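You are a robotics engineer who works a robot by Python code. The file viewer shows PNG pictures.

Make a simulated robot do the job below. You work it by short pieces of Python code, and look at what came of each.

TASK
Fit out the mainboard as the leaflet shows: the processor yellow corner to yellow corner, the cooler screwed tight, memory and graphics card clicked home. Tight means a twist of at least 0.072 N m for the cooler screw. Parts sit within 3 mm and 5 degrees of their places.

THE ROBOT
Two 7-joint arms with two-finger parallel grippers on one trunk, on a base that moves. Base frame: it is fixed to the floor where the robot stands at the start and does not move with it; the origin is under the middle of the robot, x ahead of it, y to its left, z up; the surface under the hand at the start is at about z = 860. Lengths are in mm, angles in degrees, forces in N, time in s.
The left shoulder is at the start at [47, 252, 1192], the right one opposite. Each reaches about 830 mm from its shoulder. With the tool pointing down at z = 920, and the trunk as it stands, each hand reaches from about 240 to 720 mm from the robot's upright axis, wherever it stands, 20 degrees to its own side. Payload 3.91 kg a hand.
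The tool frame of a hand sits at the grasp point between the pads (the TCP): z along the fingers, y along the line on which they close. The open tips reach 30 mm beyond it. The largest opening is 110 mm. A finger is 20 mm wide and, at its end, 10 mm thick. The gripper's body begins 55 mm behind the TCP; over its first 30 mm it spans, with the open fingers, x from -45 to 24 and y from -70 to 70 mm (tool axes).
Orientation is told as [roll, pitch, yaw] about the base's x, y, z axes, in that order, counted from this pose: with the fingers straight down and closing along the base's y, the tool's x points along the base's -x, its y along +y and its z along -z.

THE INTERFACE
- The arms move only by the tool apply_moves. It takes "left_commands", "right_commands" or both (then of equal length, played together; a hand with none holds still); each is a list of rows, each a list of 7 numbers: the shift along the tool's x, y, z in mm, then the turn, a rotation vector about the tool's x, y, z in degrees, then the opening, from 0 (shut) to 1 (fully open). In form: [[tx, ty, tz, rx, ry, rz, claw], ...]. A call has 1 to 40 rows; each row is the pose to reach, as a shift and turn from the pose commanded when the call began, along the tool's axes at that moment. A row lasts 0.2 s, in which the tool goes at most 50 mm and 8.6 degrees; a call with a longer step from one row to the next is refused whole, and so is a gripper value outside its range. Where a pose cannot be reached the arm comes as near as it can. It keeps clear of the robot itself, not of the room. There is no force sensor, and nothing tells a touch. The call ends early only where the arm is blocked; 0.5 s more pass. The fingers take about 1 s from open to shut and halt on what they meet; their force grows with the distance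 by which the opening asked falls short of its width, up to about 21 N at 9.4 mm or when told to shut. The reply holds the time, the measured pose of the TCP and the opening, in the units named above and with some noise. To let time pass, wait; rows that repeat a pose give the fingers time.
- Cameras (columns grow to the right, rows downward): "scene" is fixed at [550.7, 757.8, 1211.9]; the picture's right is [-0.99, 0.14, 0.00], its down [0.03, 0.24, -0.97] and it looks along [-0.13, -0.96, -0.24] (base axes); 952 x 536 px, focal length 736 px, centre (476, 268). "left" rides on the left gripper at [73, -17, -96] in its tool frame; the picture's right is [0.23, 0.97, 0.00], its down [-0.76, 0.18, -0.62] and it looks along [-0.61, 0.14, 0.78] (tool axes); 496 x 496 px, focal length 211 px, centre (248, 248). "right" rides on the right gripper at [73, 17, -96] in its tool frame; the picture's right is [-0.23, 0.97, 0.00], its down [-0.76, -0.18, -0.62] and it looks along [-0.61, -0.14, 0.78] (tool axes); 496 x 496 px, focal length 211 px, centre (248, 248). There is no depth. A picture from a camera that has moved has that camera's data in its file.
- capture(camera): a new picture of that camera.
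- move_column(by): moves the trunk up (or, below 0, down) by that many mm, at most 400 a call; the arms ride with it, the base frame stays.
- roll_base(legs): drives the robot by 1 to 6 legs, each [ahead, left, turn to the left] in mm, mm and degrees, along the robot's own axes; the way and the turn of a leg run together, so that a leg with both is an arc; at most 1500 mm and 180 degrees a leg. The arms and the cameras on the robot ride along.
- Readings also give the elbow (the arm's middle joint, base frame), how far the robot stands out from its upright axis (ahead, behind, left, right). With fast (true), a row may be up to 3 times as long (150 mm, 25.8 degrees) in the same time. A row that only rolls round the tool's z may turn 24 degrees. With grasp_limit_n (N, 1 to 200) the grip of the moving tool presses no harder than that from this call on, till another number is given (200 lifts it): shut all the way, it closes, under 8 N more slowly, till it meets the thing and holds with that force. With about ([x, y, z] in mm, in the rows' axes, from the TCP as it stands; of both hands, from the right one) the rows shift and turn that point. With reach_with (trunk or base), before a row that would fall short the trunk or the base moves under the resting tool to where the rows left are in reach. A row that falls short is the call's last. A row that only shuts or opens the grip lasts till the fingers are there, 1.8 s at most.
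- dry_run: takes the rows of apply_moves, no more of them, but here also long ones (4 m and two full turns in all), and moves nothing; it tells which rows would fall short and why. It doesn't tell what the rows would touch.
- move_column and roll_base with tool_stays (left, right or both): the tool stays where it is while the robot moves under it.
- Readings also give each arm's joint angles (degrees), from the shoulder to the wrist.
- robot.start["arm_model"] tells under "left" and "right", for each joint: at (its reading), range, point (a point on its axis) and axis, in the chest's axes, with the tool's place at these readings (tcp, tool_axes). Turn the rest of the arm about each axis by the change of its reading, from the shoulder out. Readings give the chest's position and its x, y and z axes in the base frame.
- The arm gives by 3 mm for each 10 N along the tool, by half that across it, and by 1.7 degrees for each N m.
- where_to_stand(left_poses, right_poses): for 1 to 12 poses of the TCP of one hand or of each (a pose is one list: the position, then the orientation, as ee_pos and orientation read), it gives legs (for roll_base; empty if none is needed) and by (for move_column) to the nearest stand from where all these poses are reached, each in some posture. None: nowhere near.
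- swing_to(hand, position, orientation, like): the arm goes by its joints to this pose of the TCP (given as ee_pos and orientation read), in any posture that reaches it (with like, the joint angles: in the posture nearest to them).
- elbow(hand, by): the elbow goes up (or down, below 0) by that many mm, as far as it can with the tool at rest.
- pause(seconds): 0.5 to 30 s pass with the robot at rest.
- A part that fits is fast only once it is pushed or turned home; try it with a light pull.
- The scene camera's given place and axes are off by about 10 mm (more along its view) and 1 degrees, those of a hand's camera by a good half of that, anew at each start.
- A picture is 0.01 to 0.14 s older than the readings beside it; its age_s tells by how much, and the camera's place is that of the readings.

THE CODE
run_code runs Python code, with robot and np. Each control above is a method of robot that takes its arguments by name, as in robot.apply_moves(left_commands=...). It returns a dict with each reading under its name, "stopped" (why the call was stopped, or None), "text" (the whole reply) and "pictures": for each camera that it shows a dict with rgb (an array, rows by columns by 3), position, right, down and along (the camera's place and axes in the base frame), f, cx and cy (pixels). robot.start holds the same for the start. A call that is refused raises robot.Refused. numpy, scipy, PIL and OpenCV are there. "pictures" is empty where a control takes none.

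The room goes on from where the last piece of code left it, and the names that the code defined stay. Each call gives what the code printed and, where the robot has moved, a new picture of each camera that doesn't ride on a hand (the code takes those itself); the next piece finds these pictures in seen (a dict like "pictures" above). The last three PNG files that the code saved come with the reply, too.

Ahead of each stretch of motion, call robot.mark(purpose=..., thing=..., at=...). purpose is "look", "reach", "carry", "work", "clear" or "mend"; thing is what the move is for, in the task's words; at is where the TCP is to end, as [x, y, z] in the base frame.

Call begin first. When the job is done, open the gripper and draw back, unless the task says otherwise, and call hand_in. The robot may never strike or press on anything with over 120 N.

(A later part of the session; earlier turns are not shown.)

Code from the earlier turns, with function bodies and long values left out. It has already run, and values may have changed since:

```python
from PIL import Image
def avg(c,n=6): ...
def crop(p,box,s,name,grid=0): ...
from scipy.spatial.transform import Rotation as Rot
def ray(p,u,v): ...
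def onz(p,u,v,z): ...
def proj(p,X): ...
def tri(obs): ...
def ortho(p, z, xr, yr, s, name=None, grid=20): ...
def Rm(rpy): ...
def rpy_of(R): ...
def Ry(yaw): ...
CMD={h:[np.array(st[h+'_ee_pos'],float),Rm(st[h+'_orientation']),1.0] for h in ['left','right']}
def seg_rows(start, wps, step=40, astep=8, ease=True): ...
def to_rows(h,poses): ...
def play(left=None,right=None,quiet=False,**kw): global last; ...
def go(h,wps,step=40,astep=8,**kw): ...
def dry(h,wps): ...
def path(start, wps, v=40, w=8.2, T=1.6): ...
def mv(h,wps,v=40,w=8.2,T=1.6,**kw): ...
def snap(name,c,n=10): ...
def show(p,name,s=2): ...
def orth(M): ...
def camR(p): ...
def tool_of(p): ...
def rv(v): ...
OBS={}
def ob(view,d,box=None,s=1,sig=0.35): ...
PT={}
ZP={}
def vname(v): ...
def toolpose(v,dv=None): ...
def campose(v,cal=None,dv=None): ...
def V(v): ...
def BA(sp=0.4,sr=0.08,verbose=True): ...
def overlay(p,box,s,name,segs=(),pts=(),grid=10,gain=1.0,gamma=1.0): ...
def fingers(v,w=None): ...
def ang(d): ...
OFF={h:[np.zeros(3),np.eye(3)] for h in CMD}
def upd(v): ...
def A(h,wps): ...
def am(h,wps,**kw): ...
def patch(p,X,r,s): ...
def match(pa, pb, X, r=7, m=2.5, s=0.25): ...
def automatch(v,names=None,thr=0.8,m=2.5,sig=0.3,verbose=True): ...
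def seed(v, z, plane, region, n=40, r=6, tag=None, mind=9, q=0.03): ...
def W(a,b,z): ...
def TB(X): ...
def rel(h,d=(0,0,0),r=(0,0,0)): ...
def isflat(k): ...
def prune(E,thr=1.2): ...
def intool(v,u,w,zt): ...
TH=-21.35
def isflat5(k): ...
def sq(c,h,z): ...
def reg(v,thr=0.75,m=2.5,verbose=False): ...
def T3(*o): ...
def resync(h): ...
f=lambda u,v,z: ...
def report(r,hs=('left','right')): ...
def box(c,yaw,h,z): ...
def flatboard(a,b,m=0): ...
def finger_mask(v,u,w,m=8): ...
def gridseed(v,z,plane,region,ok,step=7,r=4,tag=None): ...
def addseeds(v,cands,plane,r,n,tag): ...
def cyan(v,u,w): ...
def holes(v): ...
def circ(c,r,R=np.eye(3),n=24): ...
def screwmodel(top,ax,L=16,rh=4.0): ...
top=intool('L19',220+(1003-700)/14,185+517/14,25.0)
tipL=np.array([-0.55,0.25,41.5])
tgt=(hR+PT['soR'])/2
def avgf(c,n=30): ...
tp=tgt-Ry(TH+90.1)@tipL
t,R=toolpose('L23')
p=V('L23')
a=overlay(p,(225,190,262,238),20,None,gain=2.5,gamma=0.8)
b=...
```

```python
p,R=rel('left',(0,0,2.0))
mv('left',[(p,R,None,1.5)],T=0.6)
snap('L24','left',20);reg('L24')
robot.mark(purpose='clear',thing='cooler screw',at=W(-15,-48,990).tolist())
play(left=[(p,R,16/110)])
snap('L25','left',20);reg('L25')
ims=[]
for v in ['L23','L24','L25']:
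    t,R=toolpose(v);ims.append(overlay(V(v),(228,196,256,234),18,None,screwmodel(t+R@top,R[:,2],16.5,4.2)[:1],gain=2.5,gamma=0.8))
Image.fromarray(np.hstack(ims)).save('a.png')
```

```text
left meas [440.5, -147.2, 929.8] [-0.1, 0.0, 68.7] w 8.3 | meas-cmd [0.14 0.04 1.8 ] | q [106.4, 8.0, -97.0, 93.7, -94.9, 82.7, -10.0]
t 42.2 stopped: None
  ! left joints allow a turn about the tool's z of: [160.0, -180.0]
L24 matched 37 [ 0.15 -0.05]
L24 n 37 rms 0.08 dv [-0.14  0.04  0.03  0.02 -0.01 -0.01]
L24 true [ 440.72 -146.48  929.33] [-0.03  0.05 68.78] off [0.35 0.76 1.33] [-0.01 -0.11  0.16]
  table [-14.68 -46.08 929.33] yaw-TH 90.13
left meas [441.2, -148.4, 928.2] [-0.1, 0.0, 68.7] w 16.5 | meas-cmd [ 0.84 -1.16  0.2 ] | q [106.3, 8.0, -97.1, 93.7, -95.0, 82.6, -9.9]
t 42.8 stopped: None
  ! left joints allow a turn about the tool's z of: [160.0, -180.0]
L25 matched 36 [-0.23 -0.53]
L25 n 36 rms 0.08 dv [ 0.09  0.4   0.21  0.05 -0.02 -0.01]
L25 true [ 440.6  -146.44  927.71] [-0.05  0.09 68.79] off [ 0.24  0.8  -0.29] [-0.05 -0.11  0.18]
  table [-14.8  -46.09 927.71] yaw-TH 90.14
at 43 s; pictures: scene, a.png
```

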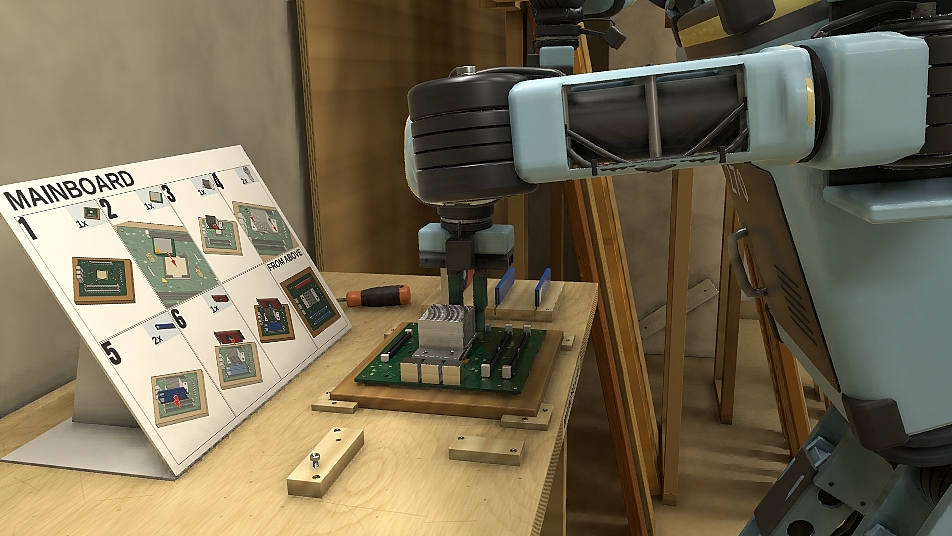

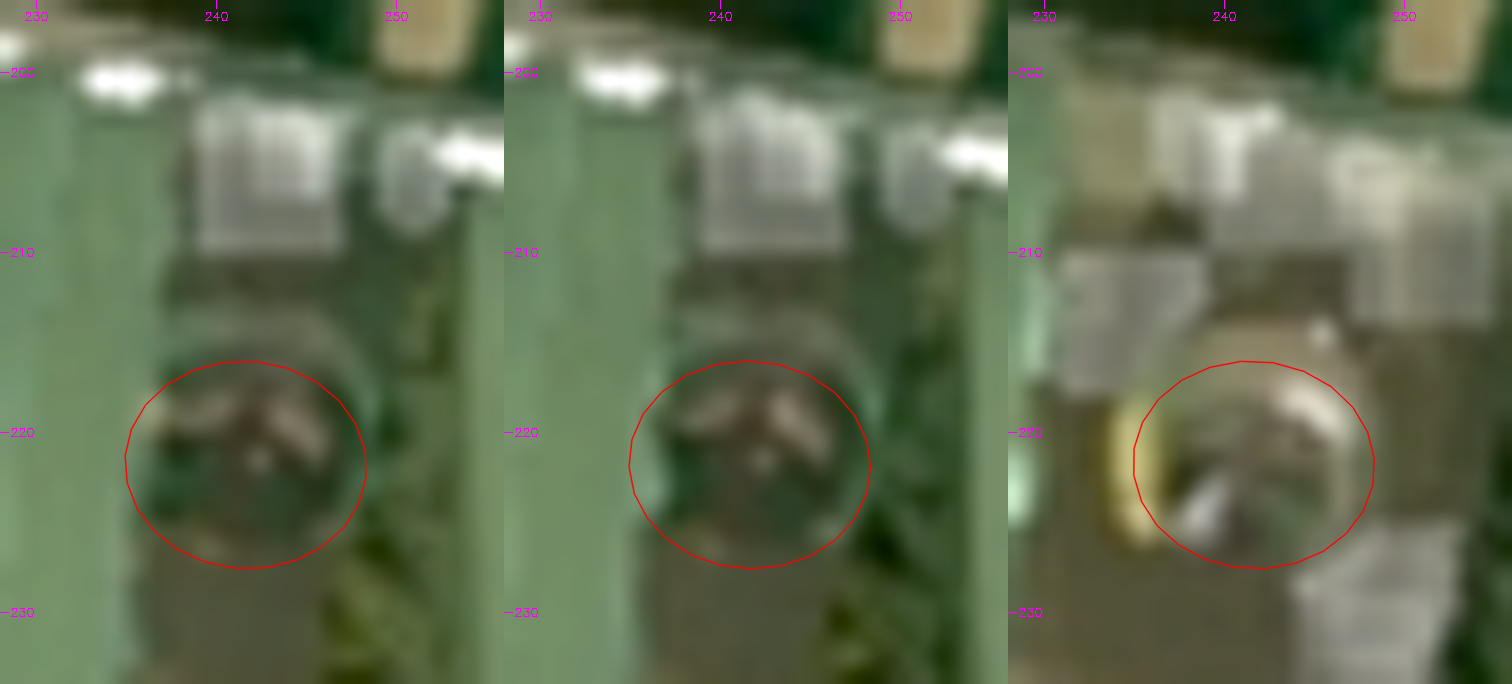

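```python
OBS['scr2']={'L1':(90.5,192.5,0.4),'S0':(170+580/4,400+222/4,0.7),'L16':(230.0,262.3,0.6)}
s2=TB(tri([(V(v),u,w) for v,(u,w,s) in OBS['scr2'].items()])[0]);print(s2)
s2=np.array([47.7,274.3,885.8])
OFF['left']=[np.array([0.1,0.8,-0.2]),Rot.from_rotvec(np.radians([0.0,-0.12,0.1])).as_matrix()]
am('left',[(W(-14.8,-47,945),None,None,15),(W(-14.8,-49,962),None,None,20)],T=1.2,quiet=True)
snap('L26','left',20)
robot.mark(purpose='reach',thing='cooler screw',at=W(s2[0],s2[1],911).tolist())
am('left',[(W(-12,-45,990),Ry(TH+98),None),(W(20,120,990),Ry(TH+140),20/110),(W(s2[0],s2[1]-6,950),Ry(TH+180),None),(W(s2[0],s2[1],924),None,None,15)])
snap('L27','left');snap('S27','scene');upd('L27')
p=V('L27')
overlay(p,(190,160,320,260),10,'a.png',pts=[W(*s2),PT['sb1'],PT['sb2']])
reg('L26')
overlay(V('L26'),(215,175,275,225),20,'b.png',[circ([tgt[0],tgt[1],904.3],4.2)],gain=1.6,gamma=0.8)
```

```text
[ 47.9  273.92 885.24]
left meas [615.1, 127.9, 924.2] [-0.1, 0.1, 158.4] w 20.3 | meas-cmd [-0.26 -0.5   0.  ] | q [105.4, 47.0, -95.7, 92.4, -94.2, 80.6, 39.3]
t 47.2 stopped: None
  ! left joints allow a turn about the tool's z of: [210.0, -130.0]
L27 true [614.79 128.52 924.48] [ -0.12   0.14 158.28] off [-0.57  0.12  0.28] [ 0.06 -0.3  -0.27]
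L26 matched 42 [-1.01 -0.22]
L26 n 42 rms 0.09 dv [ 0.88  0.22 -0.07 -0.02 -0.04  0.03]
L26 true [ 439.97 -149.23  961.44] [ 0.04  0.02 68.85] off [ 0.52  0.73 -0.76] [ 0.04 -0.06  0.24]
  table [-14.38 -48.91 961.44] yaw-TH 90.2
at 47 s; pictures: scene, a.png, b.png
```

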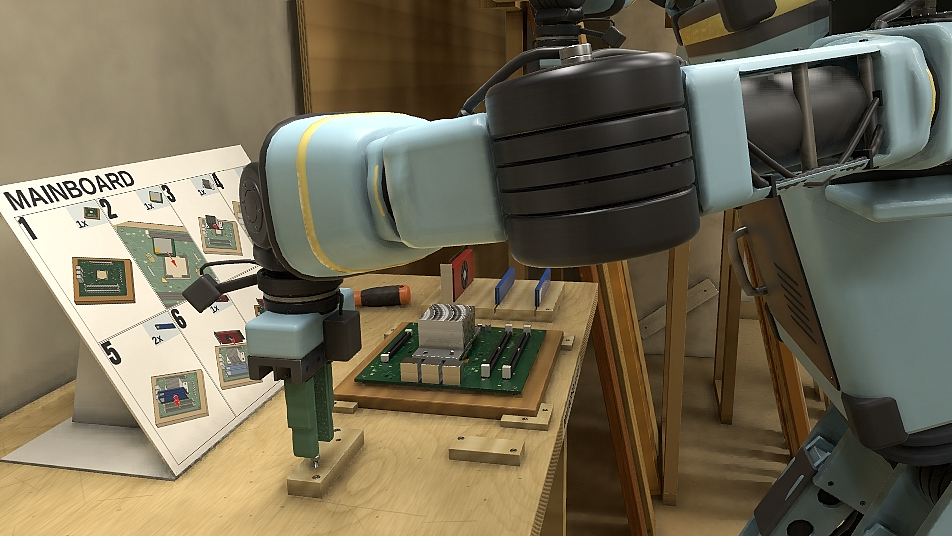

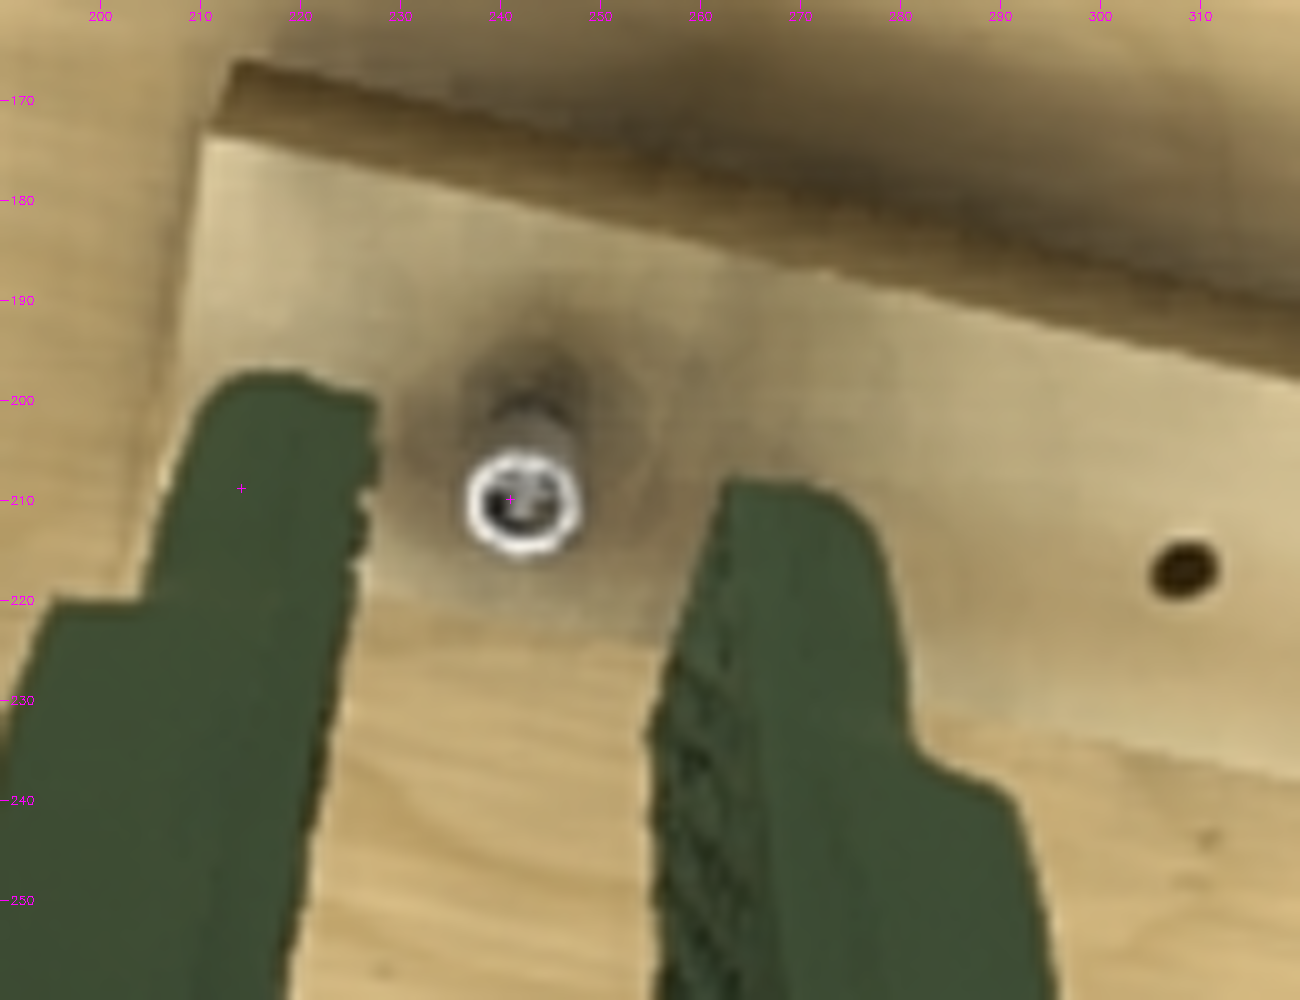

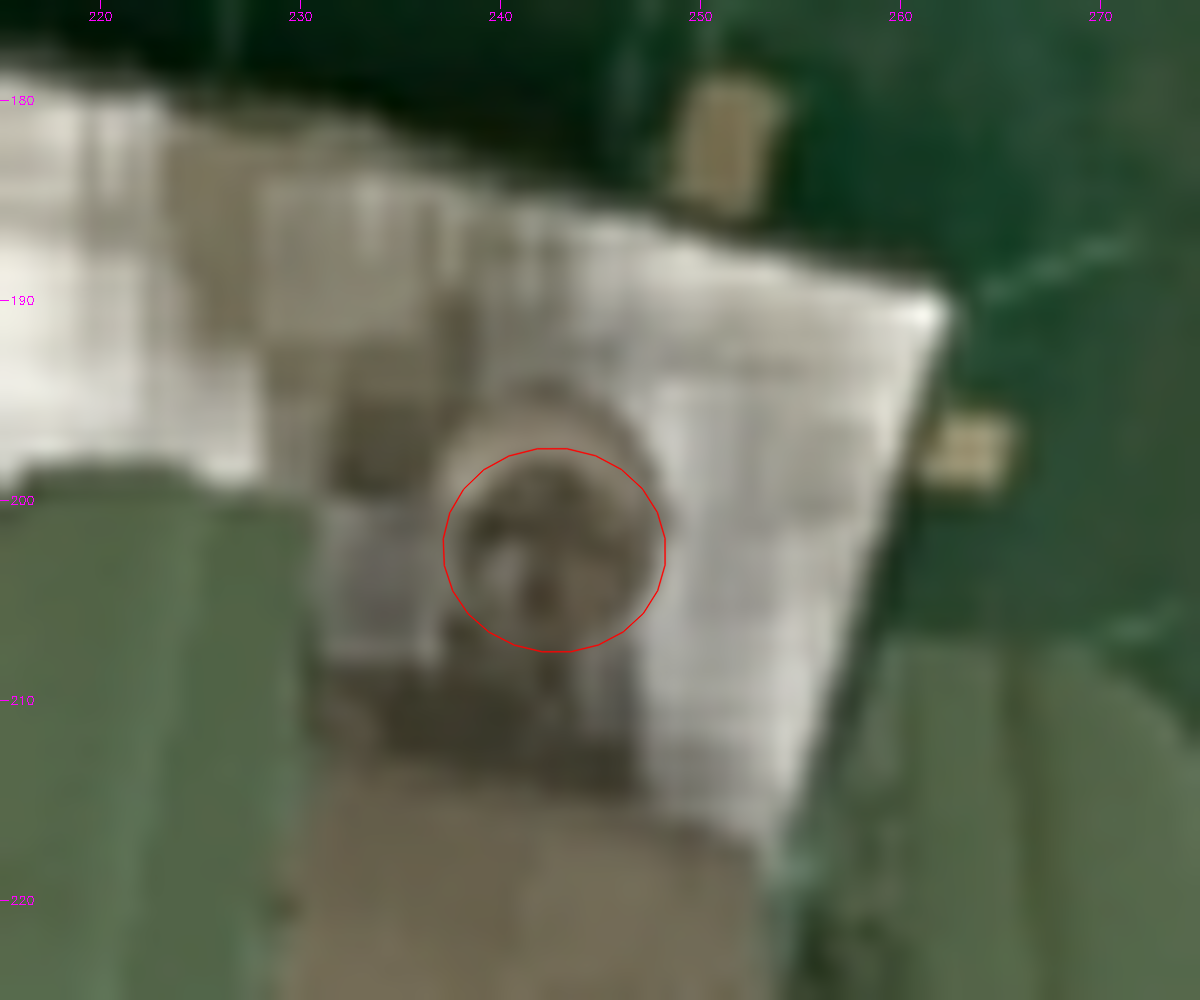

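```python
ob('L27',dict(scr2=(524,503),hole1=(1185,570)),(190,160),10)
ob('L19',dict(hole1=(317,100)),(220,185),14);OBS['hole1']['S0']=(305+469/14,375+910/14,0.6)
reg('L19');reg('L27');print(TB(PT['scr2']),TB(PT['hole1']))
s=onz(V('L27'),242.4,210.3,885.7);print(TB(s))
ps=path(CMD['left'],A('left',[([s[0],s[1],910.9],Ry(TH+180),13/110)]),v=7,T=1)
play(left=ps+[(ps[-1][0],ps[-1][1],0.0)],grasp_limit_n=15)
snap('L28','left')
robot.mark(purpose='carry',thing='cooler screw',at=W(14.8,44.2,929.5).tolist())
p=CMD['left'][0].copy()
mv('left',[(p+[0,0,14],None,None,7),(p+[0,0,34],None,None,20)],T=1)
snap('L29','left',20);snap('S29','scene');upd('L29')
t,R=toolpose('L29');m=screwmodel(t+R@top,R[:,2],16.5,4.2)
Image.fromarray(np.hstack([overlay(V('L28'),(228,195,258,235),18,None),overlay(V('L29'),(228,195,258,235),18,None),overlay(V('L29'),(228,195,258,235),18,None,m)])).save('a.png')
```

```text
L19 matched 3 [-0.69 -0.43]
L19 n 4 rms 0.15 dv [ 0.33  0.27 -0.24  0.01 -0.02 -0.01]
L19 true [596.53  82.   945.11] [-0.04  0.09 68.81] off [-0.33  0.33  0.21] [-0.23 -0.23 -0.03]
  table [ 47.26 223.45 945.11] yaw-TH 90.16
L27 matched 1 [-0.07 -0.56]
L27 n 3 rms 0.12 dv [ 0.09  0.39 -0.23  0.02  0.    0.01]
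L27 true [614.88 128.91 924.25] [ -0.15   0.13 158.29] off [-0.48  0.51  0.05] [ 0.09 -0.3  -0.26]
  table [ 47.27 273.82 924.25] yaw-TH 179.64
[ 47.78 273.75 885.6 ] [ 47.74 223.93 874.97]
[ 47.71 273.83 885.7 ]
left meas [615.7, 127.6, 912.3] [0.0, -0.4, 159.0] w 8.2 | meas-cmd [-0.07 -0.64  1.45] | q [104.1, 46.2, -96.0, 91.1, -94.5, 79.7, 39.3]
t 48.5 stopped: None
  ! left joints allow a turn about the tool's z of: [210.0, -130.0]
left meas [616.1, 126.9, 945.1] [0.0, -0.2, 159.0] w 8.2 | meas-cmd [ 0.33 -1.34  0.25] | q [108.9, 47.2, -96.2, 93.0, -91.7, 82.5, 39.8]
t 49.8 stopped: None
  ! left joints allow a turn about the tool's z of: [210.0, -130.0]
L29 true [615.44 127.63 945.65] [ -0.01  -0.2  159.  ] off [-0.33 -0.62  0.8 ] [ 0.17 -0.11  0.08]
at 50 s; pictures: scene, a.png
```

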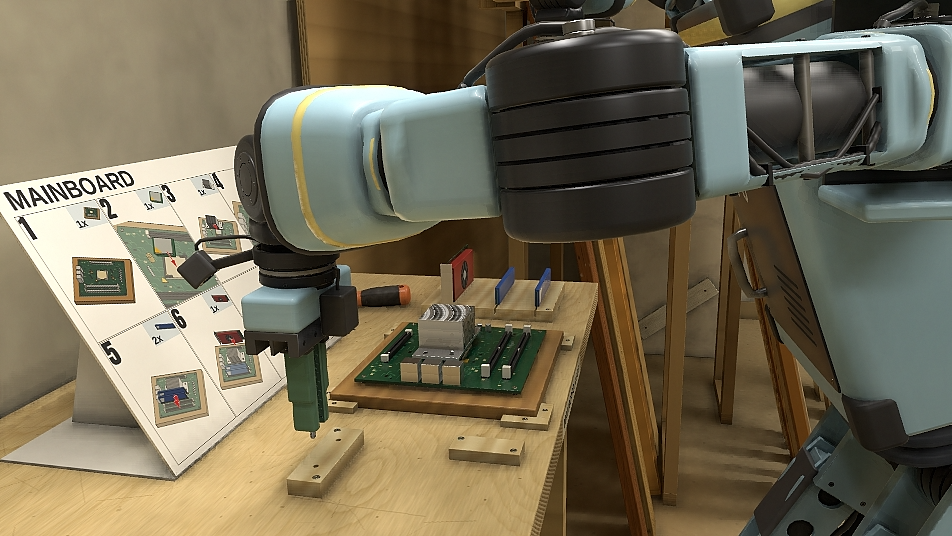

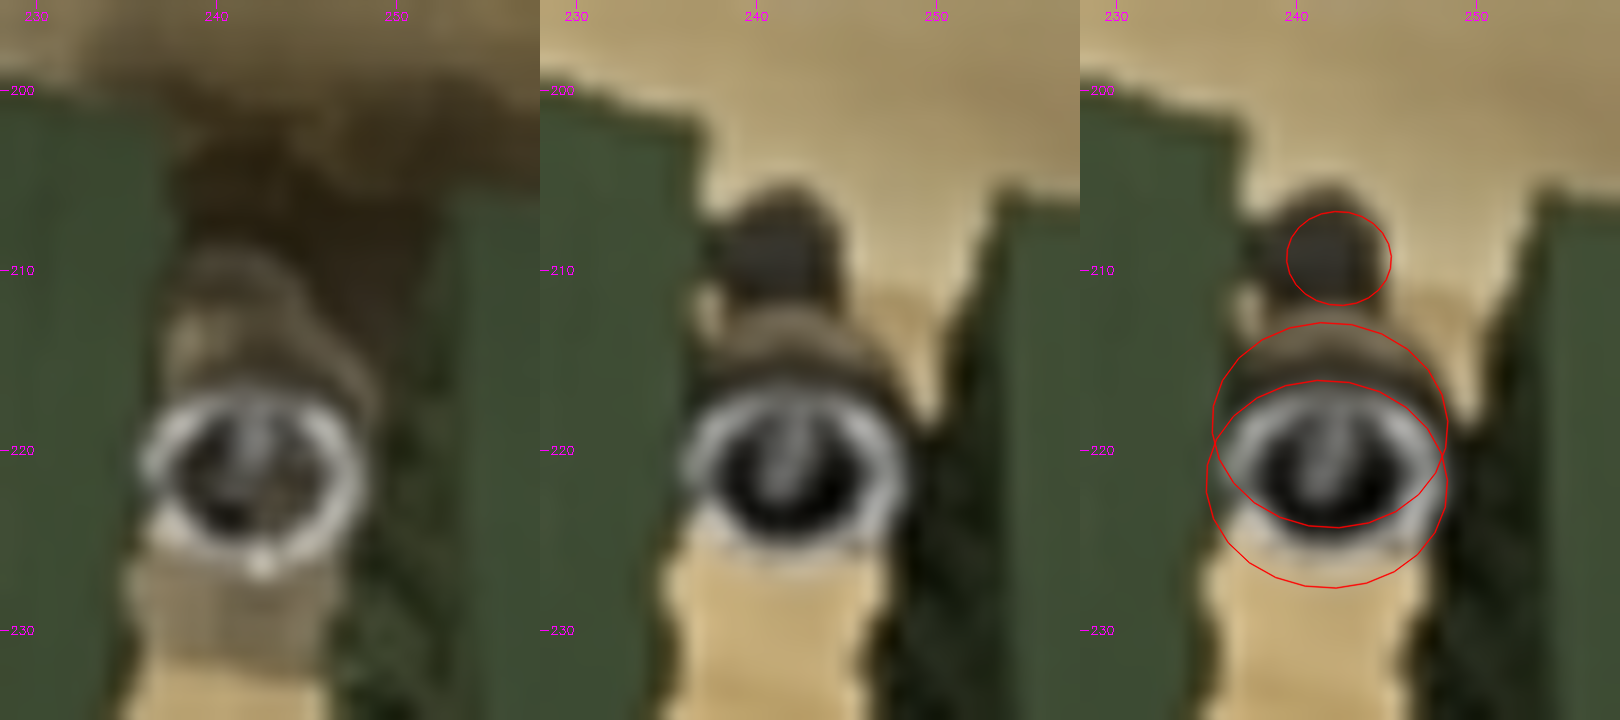

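```python
reg('L29')
t,R=toolpose('L29')
top2=intool('L29',242.0,221.2,25.8);tip2=intool('L29',241.5,208.5,42.3);print(top2,tip2, intool('L19',242.3,209.2,41.5))
m=screwmodel(t+R@top2,R@(tip2-top2),16.5,4.2)
a=overlay(V('S29'),(290,405,335,445),18,None);b=overlay(V('S29'),(290,405,335,445),18,None,m+fingers('L29'))
Image.fromarray(np.hstack([a,b])).save('a.png')
```

```text
L29 matched 6 [-0.56 -0.97]
L29 n 6 rms 0.14 dv [ 0.11  0.29 -0.12  0.04 -0.04 -0.02]
L29 true [615.56 127.92 945.53] [ -0.07  -0.18 158.98] off [-0.21 -0.33  0.68] [ 0.21 -0.15  0.07]
  table [ 48.26 273.14 945.53] yaw-TH 180.33
[-0.38  0.33 25.8 ] [-0.42 -0.48 42.3 ] [-0.39  0.1  41.5 ]
at 50 s; pictures: a.png
```

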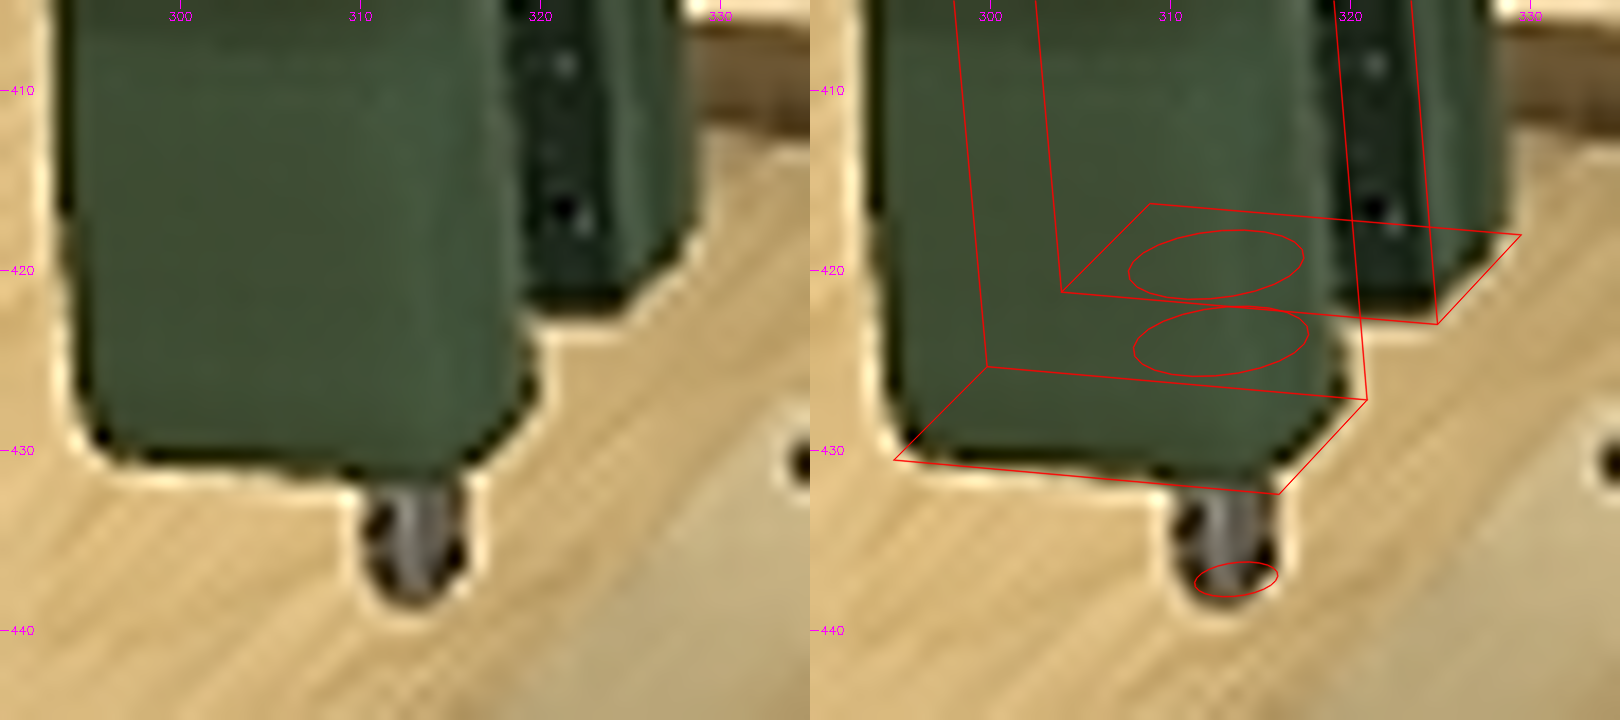

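```python
tipL=np.array([-0.38,-0.42,42.5]);top2=np.array([-0.38,0.33,25.8])
ax=(tipL-top2)/np.linalg.norm(tipL-top2)
Rt=Ry(TH+268)@Rot.align_vectors([[0,0,1]],[ax])[0].as_matrix();print(Rt@ax)
tgt=PT['soL'].copy();tp=tgt-Rt@tipL;q=TB(tp);print(q,TB(tgt))
OFF['left']=[np.array([0.0,0.5,0.0]),Rot.from_rotvec(np.radians([0.05,-0.12,0.0])).as_matrix()]
print(dry('left',[(W(30,150,975),Ry(TH+225)),(W(q[0],q[1],946),Rt)]))
am('left',[(W(38,200,975),Ry(TH+210),None),(W(q[0],q[1]+14,972),Rt,None),(W(q[0],q[1]+1,946.0),None,None,15)])
snap('L30','left',20);snap('S30','scene')
c=[x for x in gridseed('L30',ZP['board'],'board',(-98,84,-94,98),lambda a,b:flatboard(a,b,1) and not(abs(a)<45 and b<60)) if not cyan('L30',x[4],x[5])]
K30=addseeds('L30',c,'board',4,70,'b30_');print(len(c))
for v in ['L0','L2','L5','L8']: automatch(v,K30,0.75,m=2)
automatch('L30',None,0.75)
overlay(V('L30'),(100,40,420,290),5,'a.png',[circ([tgt[0],tgt[1],896.3],2.8)],pts=[PT[k] for k in ['pinL','bs_NL','bs_FL','lat1L','lat2L','key1','key2','ioNL','ioFL','ioFR','ioNR']],gamma=0.7,grid=20)
overlay(V('S30'),(405,320,470,375),16,'b.png',gamma=0.8)
```

```text
[-0.  0. -1.]
[ 13.35  44.18 935.64] [ 14.82  43.75 893.17]
every row is in reach
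left meas [501.7, -72.4, 946.7] [2.6, -0.2, -113.6] w 8.2 | meas-cmd [ 1.65 -0.21  0.7 ] | q [107.1, 22.1, -94.8, 99.7, -96.9, 83.4, 159.6]
t 52.9 stopped: None
  ! left joints allow a turn about the tool's z of: [330.0, -10.0]
100
L0 matched 21 [0.5  0.22]
L2 matched 2 [ 0.41 -0.27]
L5 matched 16 [0.28 0.11]
L8 matched 4 [0.56 0.33]
L30 matched 11 [-0.42 -0.17]
at 53 s; pictures: scene, a.png, b.png
```

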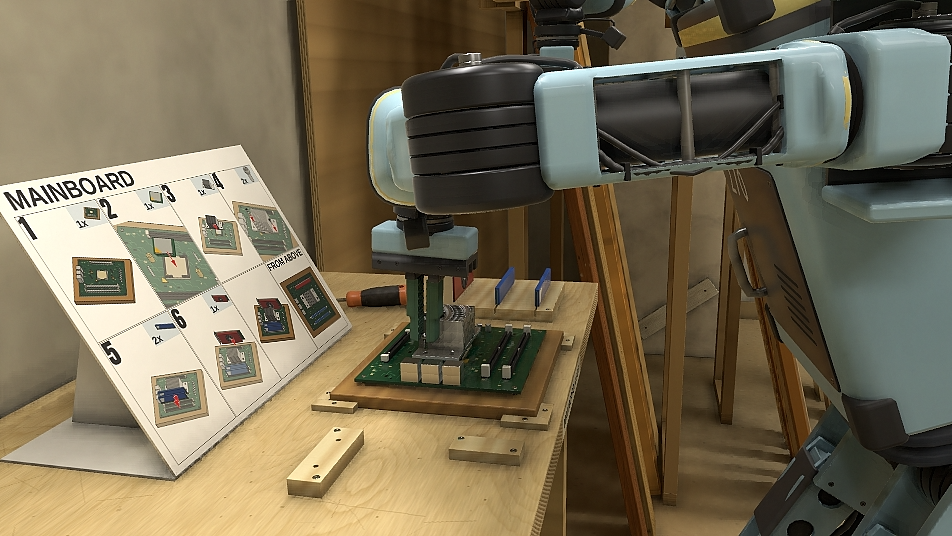

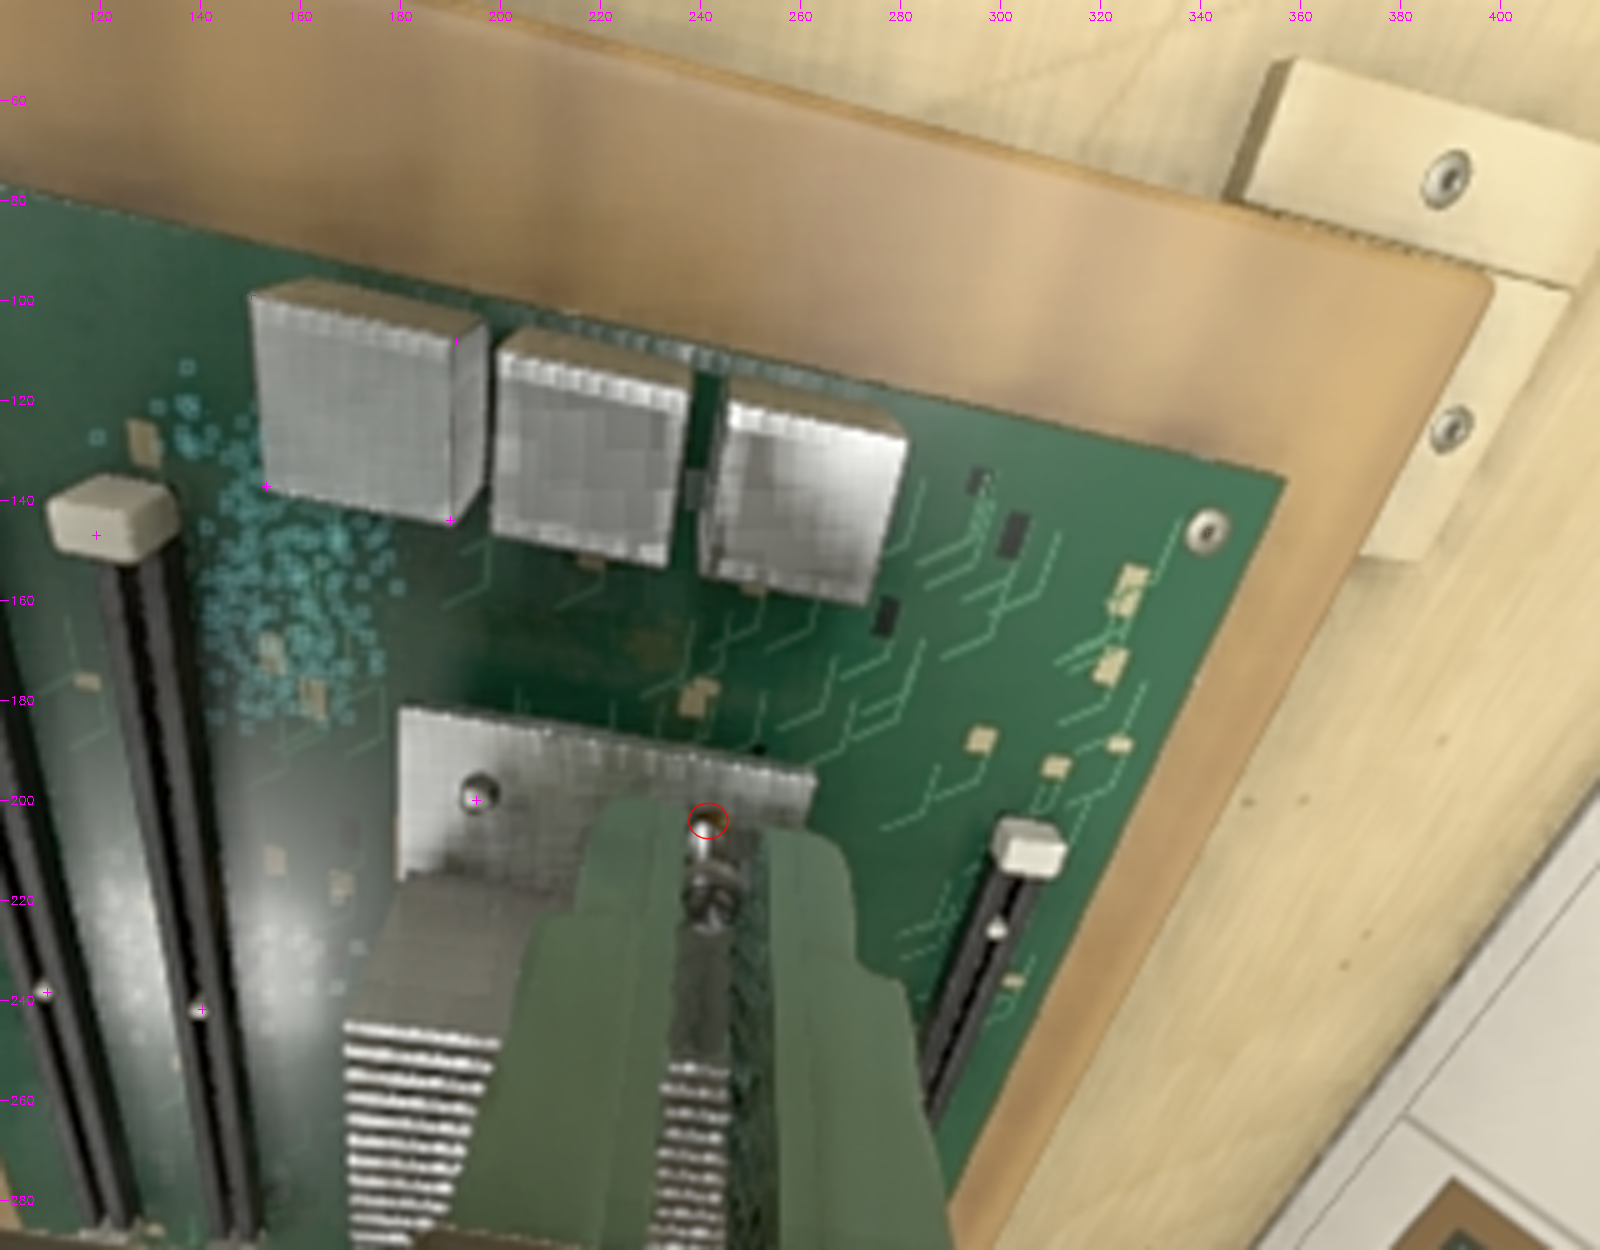

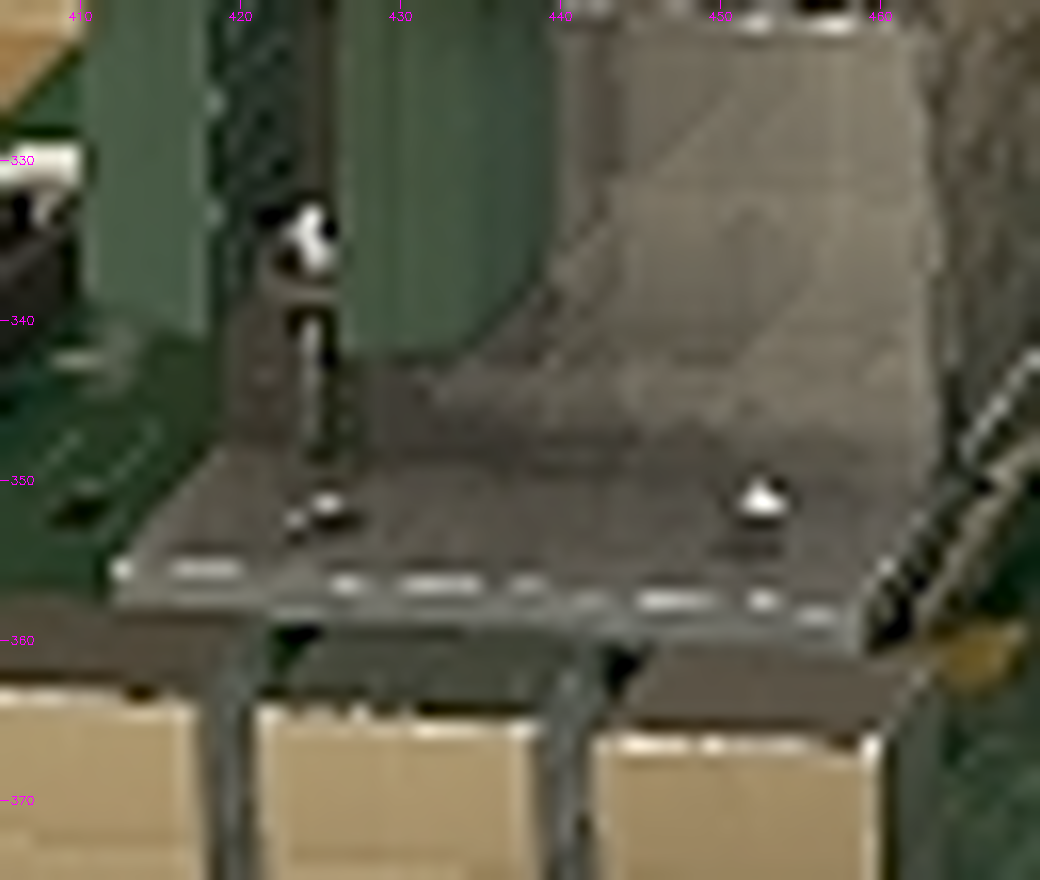

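```python
ob('L30',dict(bs_FL=(1207,532),key1=(44,992),key2=(199,1011),lat2L=(93,535),keyG=(996,930),latGL=(1032,858),pinL=(476,801)),(100,40),5,0.5)
ob('L5',dict(keyG=(207,1019),latGL=(207,1147)),(115,10),6,0.5)
reg('L30',verbose=True)
tgt=PT['soL'].copy()
for k in ['pinL','pinR','soL','soR','key1','key2','keyG','latG','latGL','lat1L','lat1R','lat2L','lat2R']: print(k,TB(PT[k]))
t,R=toolpose('L30');print('tip',TB(t+R@tipL))
p=V('L30')
a=overlay(p,(225,190,262,238),20,None,gain=1.8,gamma=0.8);b=overlay(p,(225,190,262,238),20,None,screwmodel(t+R@top2,R@ax,16.7,4.2)+[(circ([tgt[0],tgt[1],896.3],2.8),(255,255,0))],gain=1.8,gamma=0.8)
Image.fromarray(np.hstack([a,b])).save('a.png')
```

```text
L30 matched 0 
left [-5.26  5.46  7.76  0.33  0.07 -0.24] sd [0.21 0.21 0.34 0.05 0.05 0.05]
right [-0.5   6.76 -2.92 -0.09  0.12 -0.1 ] sd [1.54 1.11 1.27 0.16 0.23 0.12]
scene [  0.22 -21.    -3.52   0.39  -1.25  -0.38] sd [1.19 1.25 1.47 0.11 0.11 0.08]
L0 [ 0.26  0.13  0.35  0.03 -0.02  0.02] n 90 rms 0.23
L1 [-0.28 -0.25 -0.53 -0.04  0.06  0.06] n 25 rms 0.25
L10 [ 0.12 -0.6   0.07 -0.03  0.01  0.02] n 9 rms 0.15
L13 [ 0.74 -0.67  0.34 -0.04 -0.02  0.1 ] n 34 rms 0.09
L14 [-0.29  0.4  -0.16  0.03  0.02 -0.01] n 24 rms 0.06
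L15 [ 0.    0.21 -1.09  0.06 -0.   -0.07] n 27 rms 0.13
L16 [-0.03  0.49  0.32  0.03  0.04 -0.06] n 10 rms 0.23
L19 [ 0.34  0.21 -0.24  0.01 -0.01 -0.02] n 4 rms 0.13
L2 [-0.54 -0.32 -0.31  0.01 -0.01 -0.04] n 28 rms 0.16
L20 [-0.18  0.65 -0.07  0.02  0.01 -0.  ] n 41 rms 0.1
L21 [-0.1  -0.36  0.68 -0.01 -0.02 -0.  ] n 40 rms 0.09
L22 [ 0.09  0.16  0.25 -0.03  0.02  0.  ] n 39 rms 0.09
L23 [-0.3   0.02  0.14  0.02 -0.01 -0.01] n 37 rms 0.07
L24 [-0.25  0.01  0.06  0.02 -0.   -0.01] n 37 rms 0.07
L25 [-0.01  0.41  0.26  0.06 -0.02 -0.01] n 36 rms 0.08
L26 [ 0.84  0.26 -0.06 -0.01 -0.04  0.03] n 42 rms 0.09
L27 [ 0.06  0.39 -0.22  0.03  0.    0.01] n 3 rms 0.12
L29 [ 0.09  0.32 -0.06  0.04 -0.02 -0.01] n 6 rms 0.12
L3 [ 0.36 -0.46  0.17 -0.01 -0.03 -0.01] n 10 rms 0.14
L30 [ 0.25 -0.03 -0.15  0.01  0.01  0.04] n 45 rms 0.12
L5 [-0.47 -1.11  0.09 -0.01 -0.03 -0.07] n 67 rms 0.2
L6 [-0.08 -0.32  0.33 -0.03  0.01 -0.02] n 60 rms 0.16
L7 [-0.07  0.05 -0.11 -0.04  0.02  0.03] n 57 rms 0.15
L8 [-0.55  0.37 -0.07  0.03 -0.01  0.06] n 79 rms 0.18
R0 [ 0.    0.04  0.02 -0.    0.   -0.  ] n 29 rms 0.19
S0  n 29 rms 0.25
{'board': np.float64(883.23), 'bs': np.float64(883.1), 'latch': np.float64(897.73), 'lid': np.float64(875.64), 'pin': np.float64(901.71), 'sk': np.float64(887.8), 'so': np.float64(893.11), 'table': np.float64(859.41)}
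big [('L0_board28', 'L6', [0.9, 0.3]), ('L0_board42', 'L7', [0.4, 0.8]), ('L0_board50', 'L0', [0.5, 0.8]), ('L0_board50', 'L5', [-0.6, -0.7]), ('b8_36', 'L8', [0.1, -1.3]), ('b30_62', 'L5', [0.8, 0.5])]
tool [('L2', [-1.5, 1.2]), ('L2', [-1.0, 0.1]), ('L2', [0.2, 0.2]), ('S0', [-0.3, 0.4]), ('S0', [0.4, 0.1]), ('S0', [-0.2, -0.4]), ('S0', [-0.3, 0.2]), ('S0', [-0.3, 0.0])]
L30 n 45 rms 0.12 dv [ 0.25 -0.03 -0.15  0.01  0.01  0.04]
L30 true [499.83 -72.04 945.55] [   2.66   -0.08 -113.64] off [-0.22  0.15 -0.45] [-0.06 -0.17 -0.29]
  table [ 13.27  44.78 945.55] yaw-TH -92.29
pinL [-16.97  44.18 901.7 ]
pinR [ 16.83 -46.03 901.71]
soL [ 14.76  43.69 893.11]
soR [-15.05 -46.01 893.11]
key1 [-86.2   -9.02 889.37]
key2 [-62.15  -8.99 889.14]
keyG [ 66.06  28.96 889.04]
latG [ 66.48 -46.6  890.69]
latGL [ 65.69  44.2  892.1 ]
lat1L [-86.17  68.36 897.73]
lat1R [-86.58 -71.23 897.73]
lat2L [-62.13  68.53 897.73]
lat2R [-62.74 -71.27 897.73]
tip [ 14.81  44.28 903.08]
at 53 s; pictures: a.png
```

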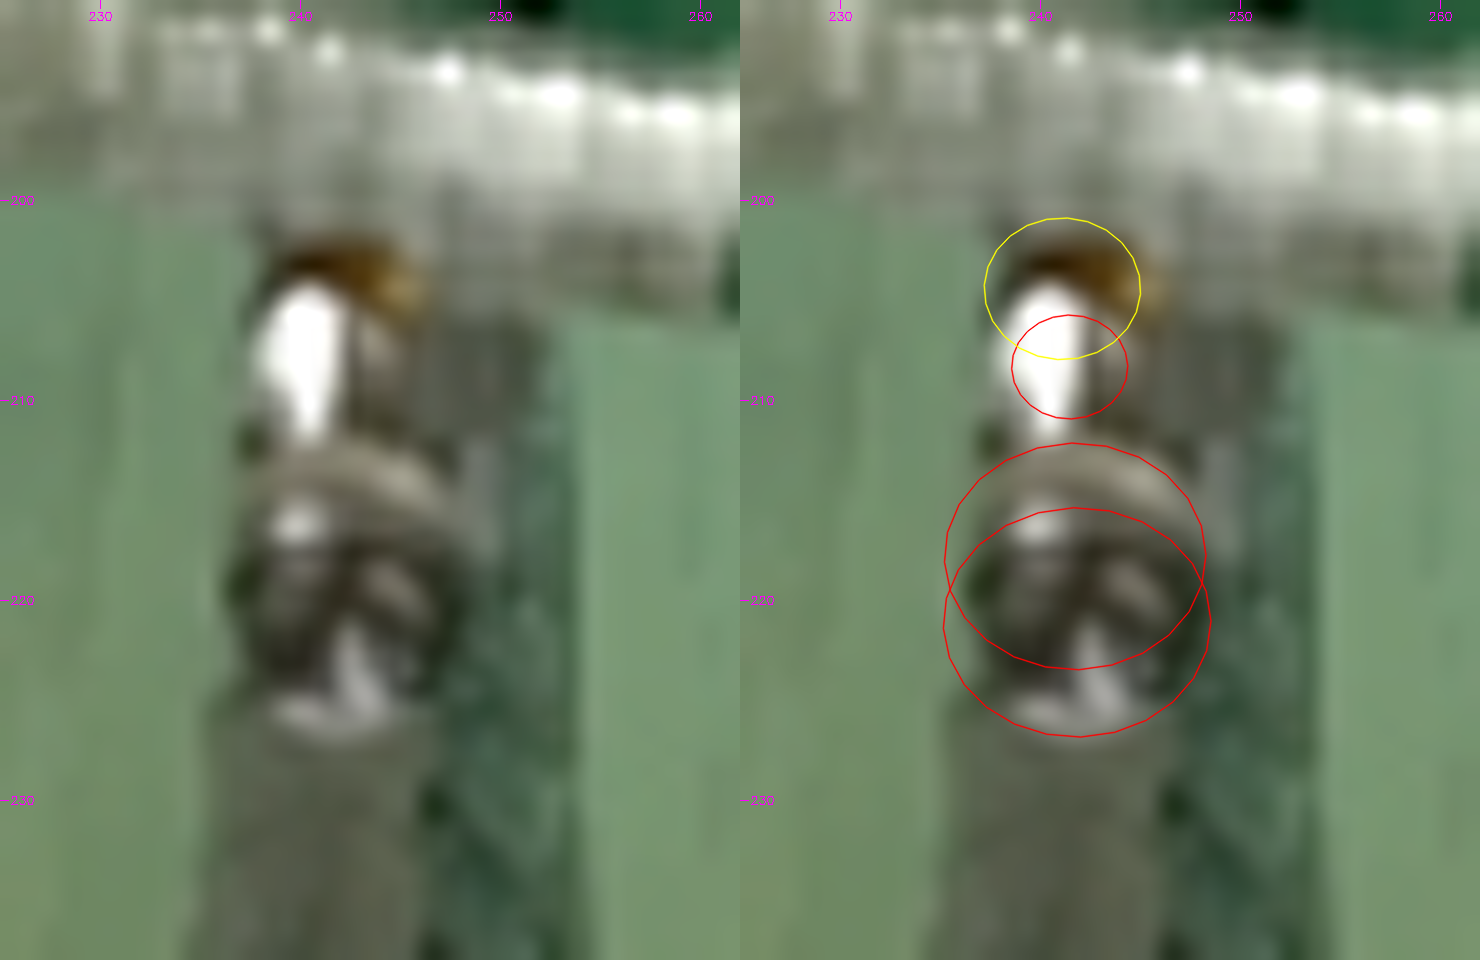

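```python
tgt=W(15.05,43.6,896.3)
t,R=toolpose('L30');tp=tgt-R@tipL
am('left',[([tp[0],tp[1],941.5],R,None,3),([tp[0],tp[1],935.5],None,None,2)],T=0.8)
snap('L31','left',20);snap('S31','scene');reg('L31')
t,R=toolpose('L31');print('tip',TB(t+R@tipL))
p=V('L31')
a=overlay(p,(225,190,262,238),20,None,gain=1.8,gamma=0.8);b=overlay(p,(225,190,262,238),20,None,screwmodel(t+R@top2,R@ax,16.7,4.2)+[(circ([tgt[0],tgt[1],896.3],2.8),(255,255,0))],gain=1.8,gamma=0.8)
Image.fromarray(np.hstack([a,b])).save('a.png')
overlay(V('S31'),(405,320,470,375),16,'b.png',gamma=0.8)
```

```text
left meas [500.1, -73.9, 934.7] [2.6, -0.2, -113.6] w 8.2 | meas-cmd [ 0.07 -0.99 -1.25] | q [106.2, 21.8, -95.3, 99.4, -97.8, 82.6, 159.6]
t 54.2 stopped: None
  ! left joints allow a turn about the tool's z of: [330.0, -10.0]
L31 matched 40 [-0.02 -1.22]
L31 n 40 rms 0.14 dv [ 0.04  0.7  -0.54  0.04 -0.04 -0.01]
L31 true [499.19 -73.34 935.47] [   2.6    -0.23 -113.66] off [-0.84 -0.43 -0.48] [-0.17 -0.05 -0.31]
  table [ 13.15  43.33 935.47] yaw-TH -92.31
tip [ 14.63  42.72 892.99]
at 54 s; pictures: scene, a.png, b.png
```

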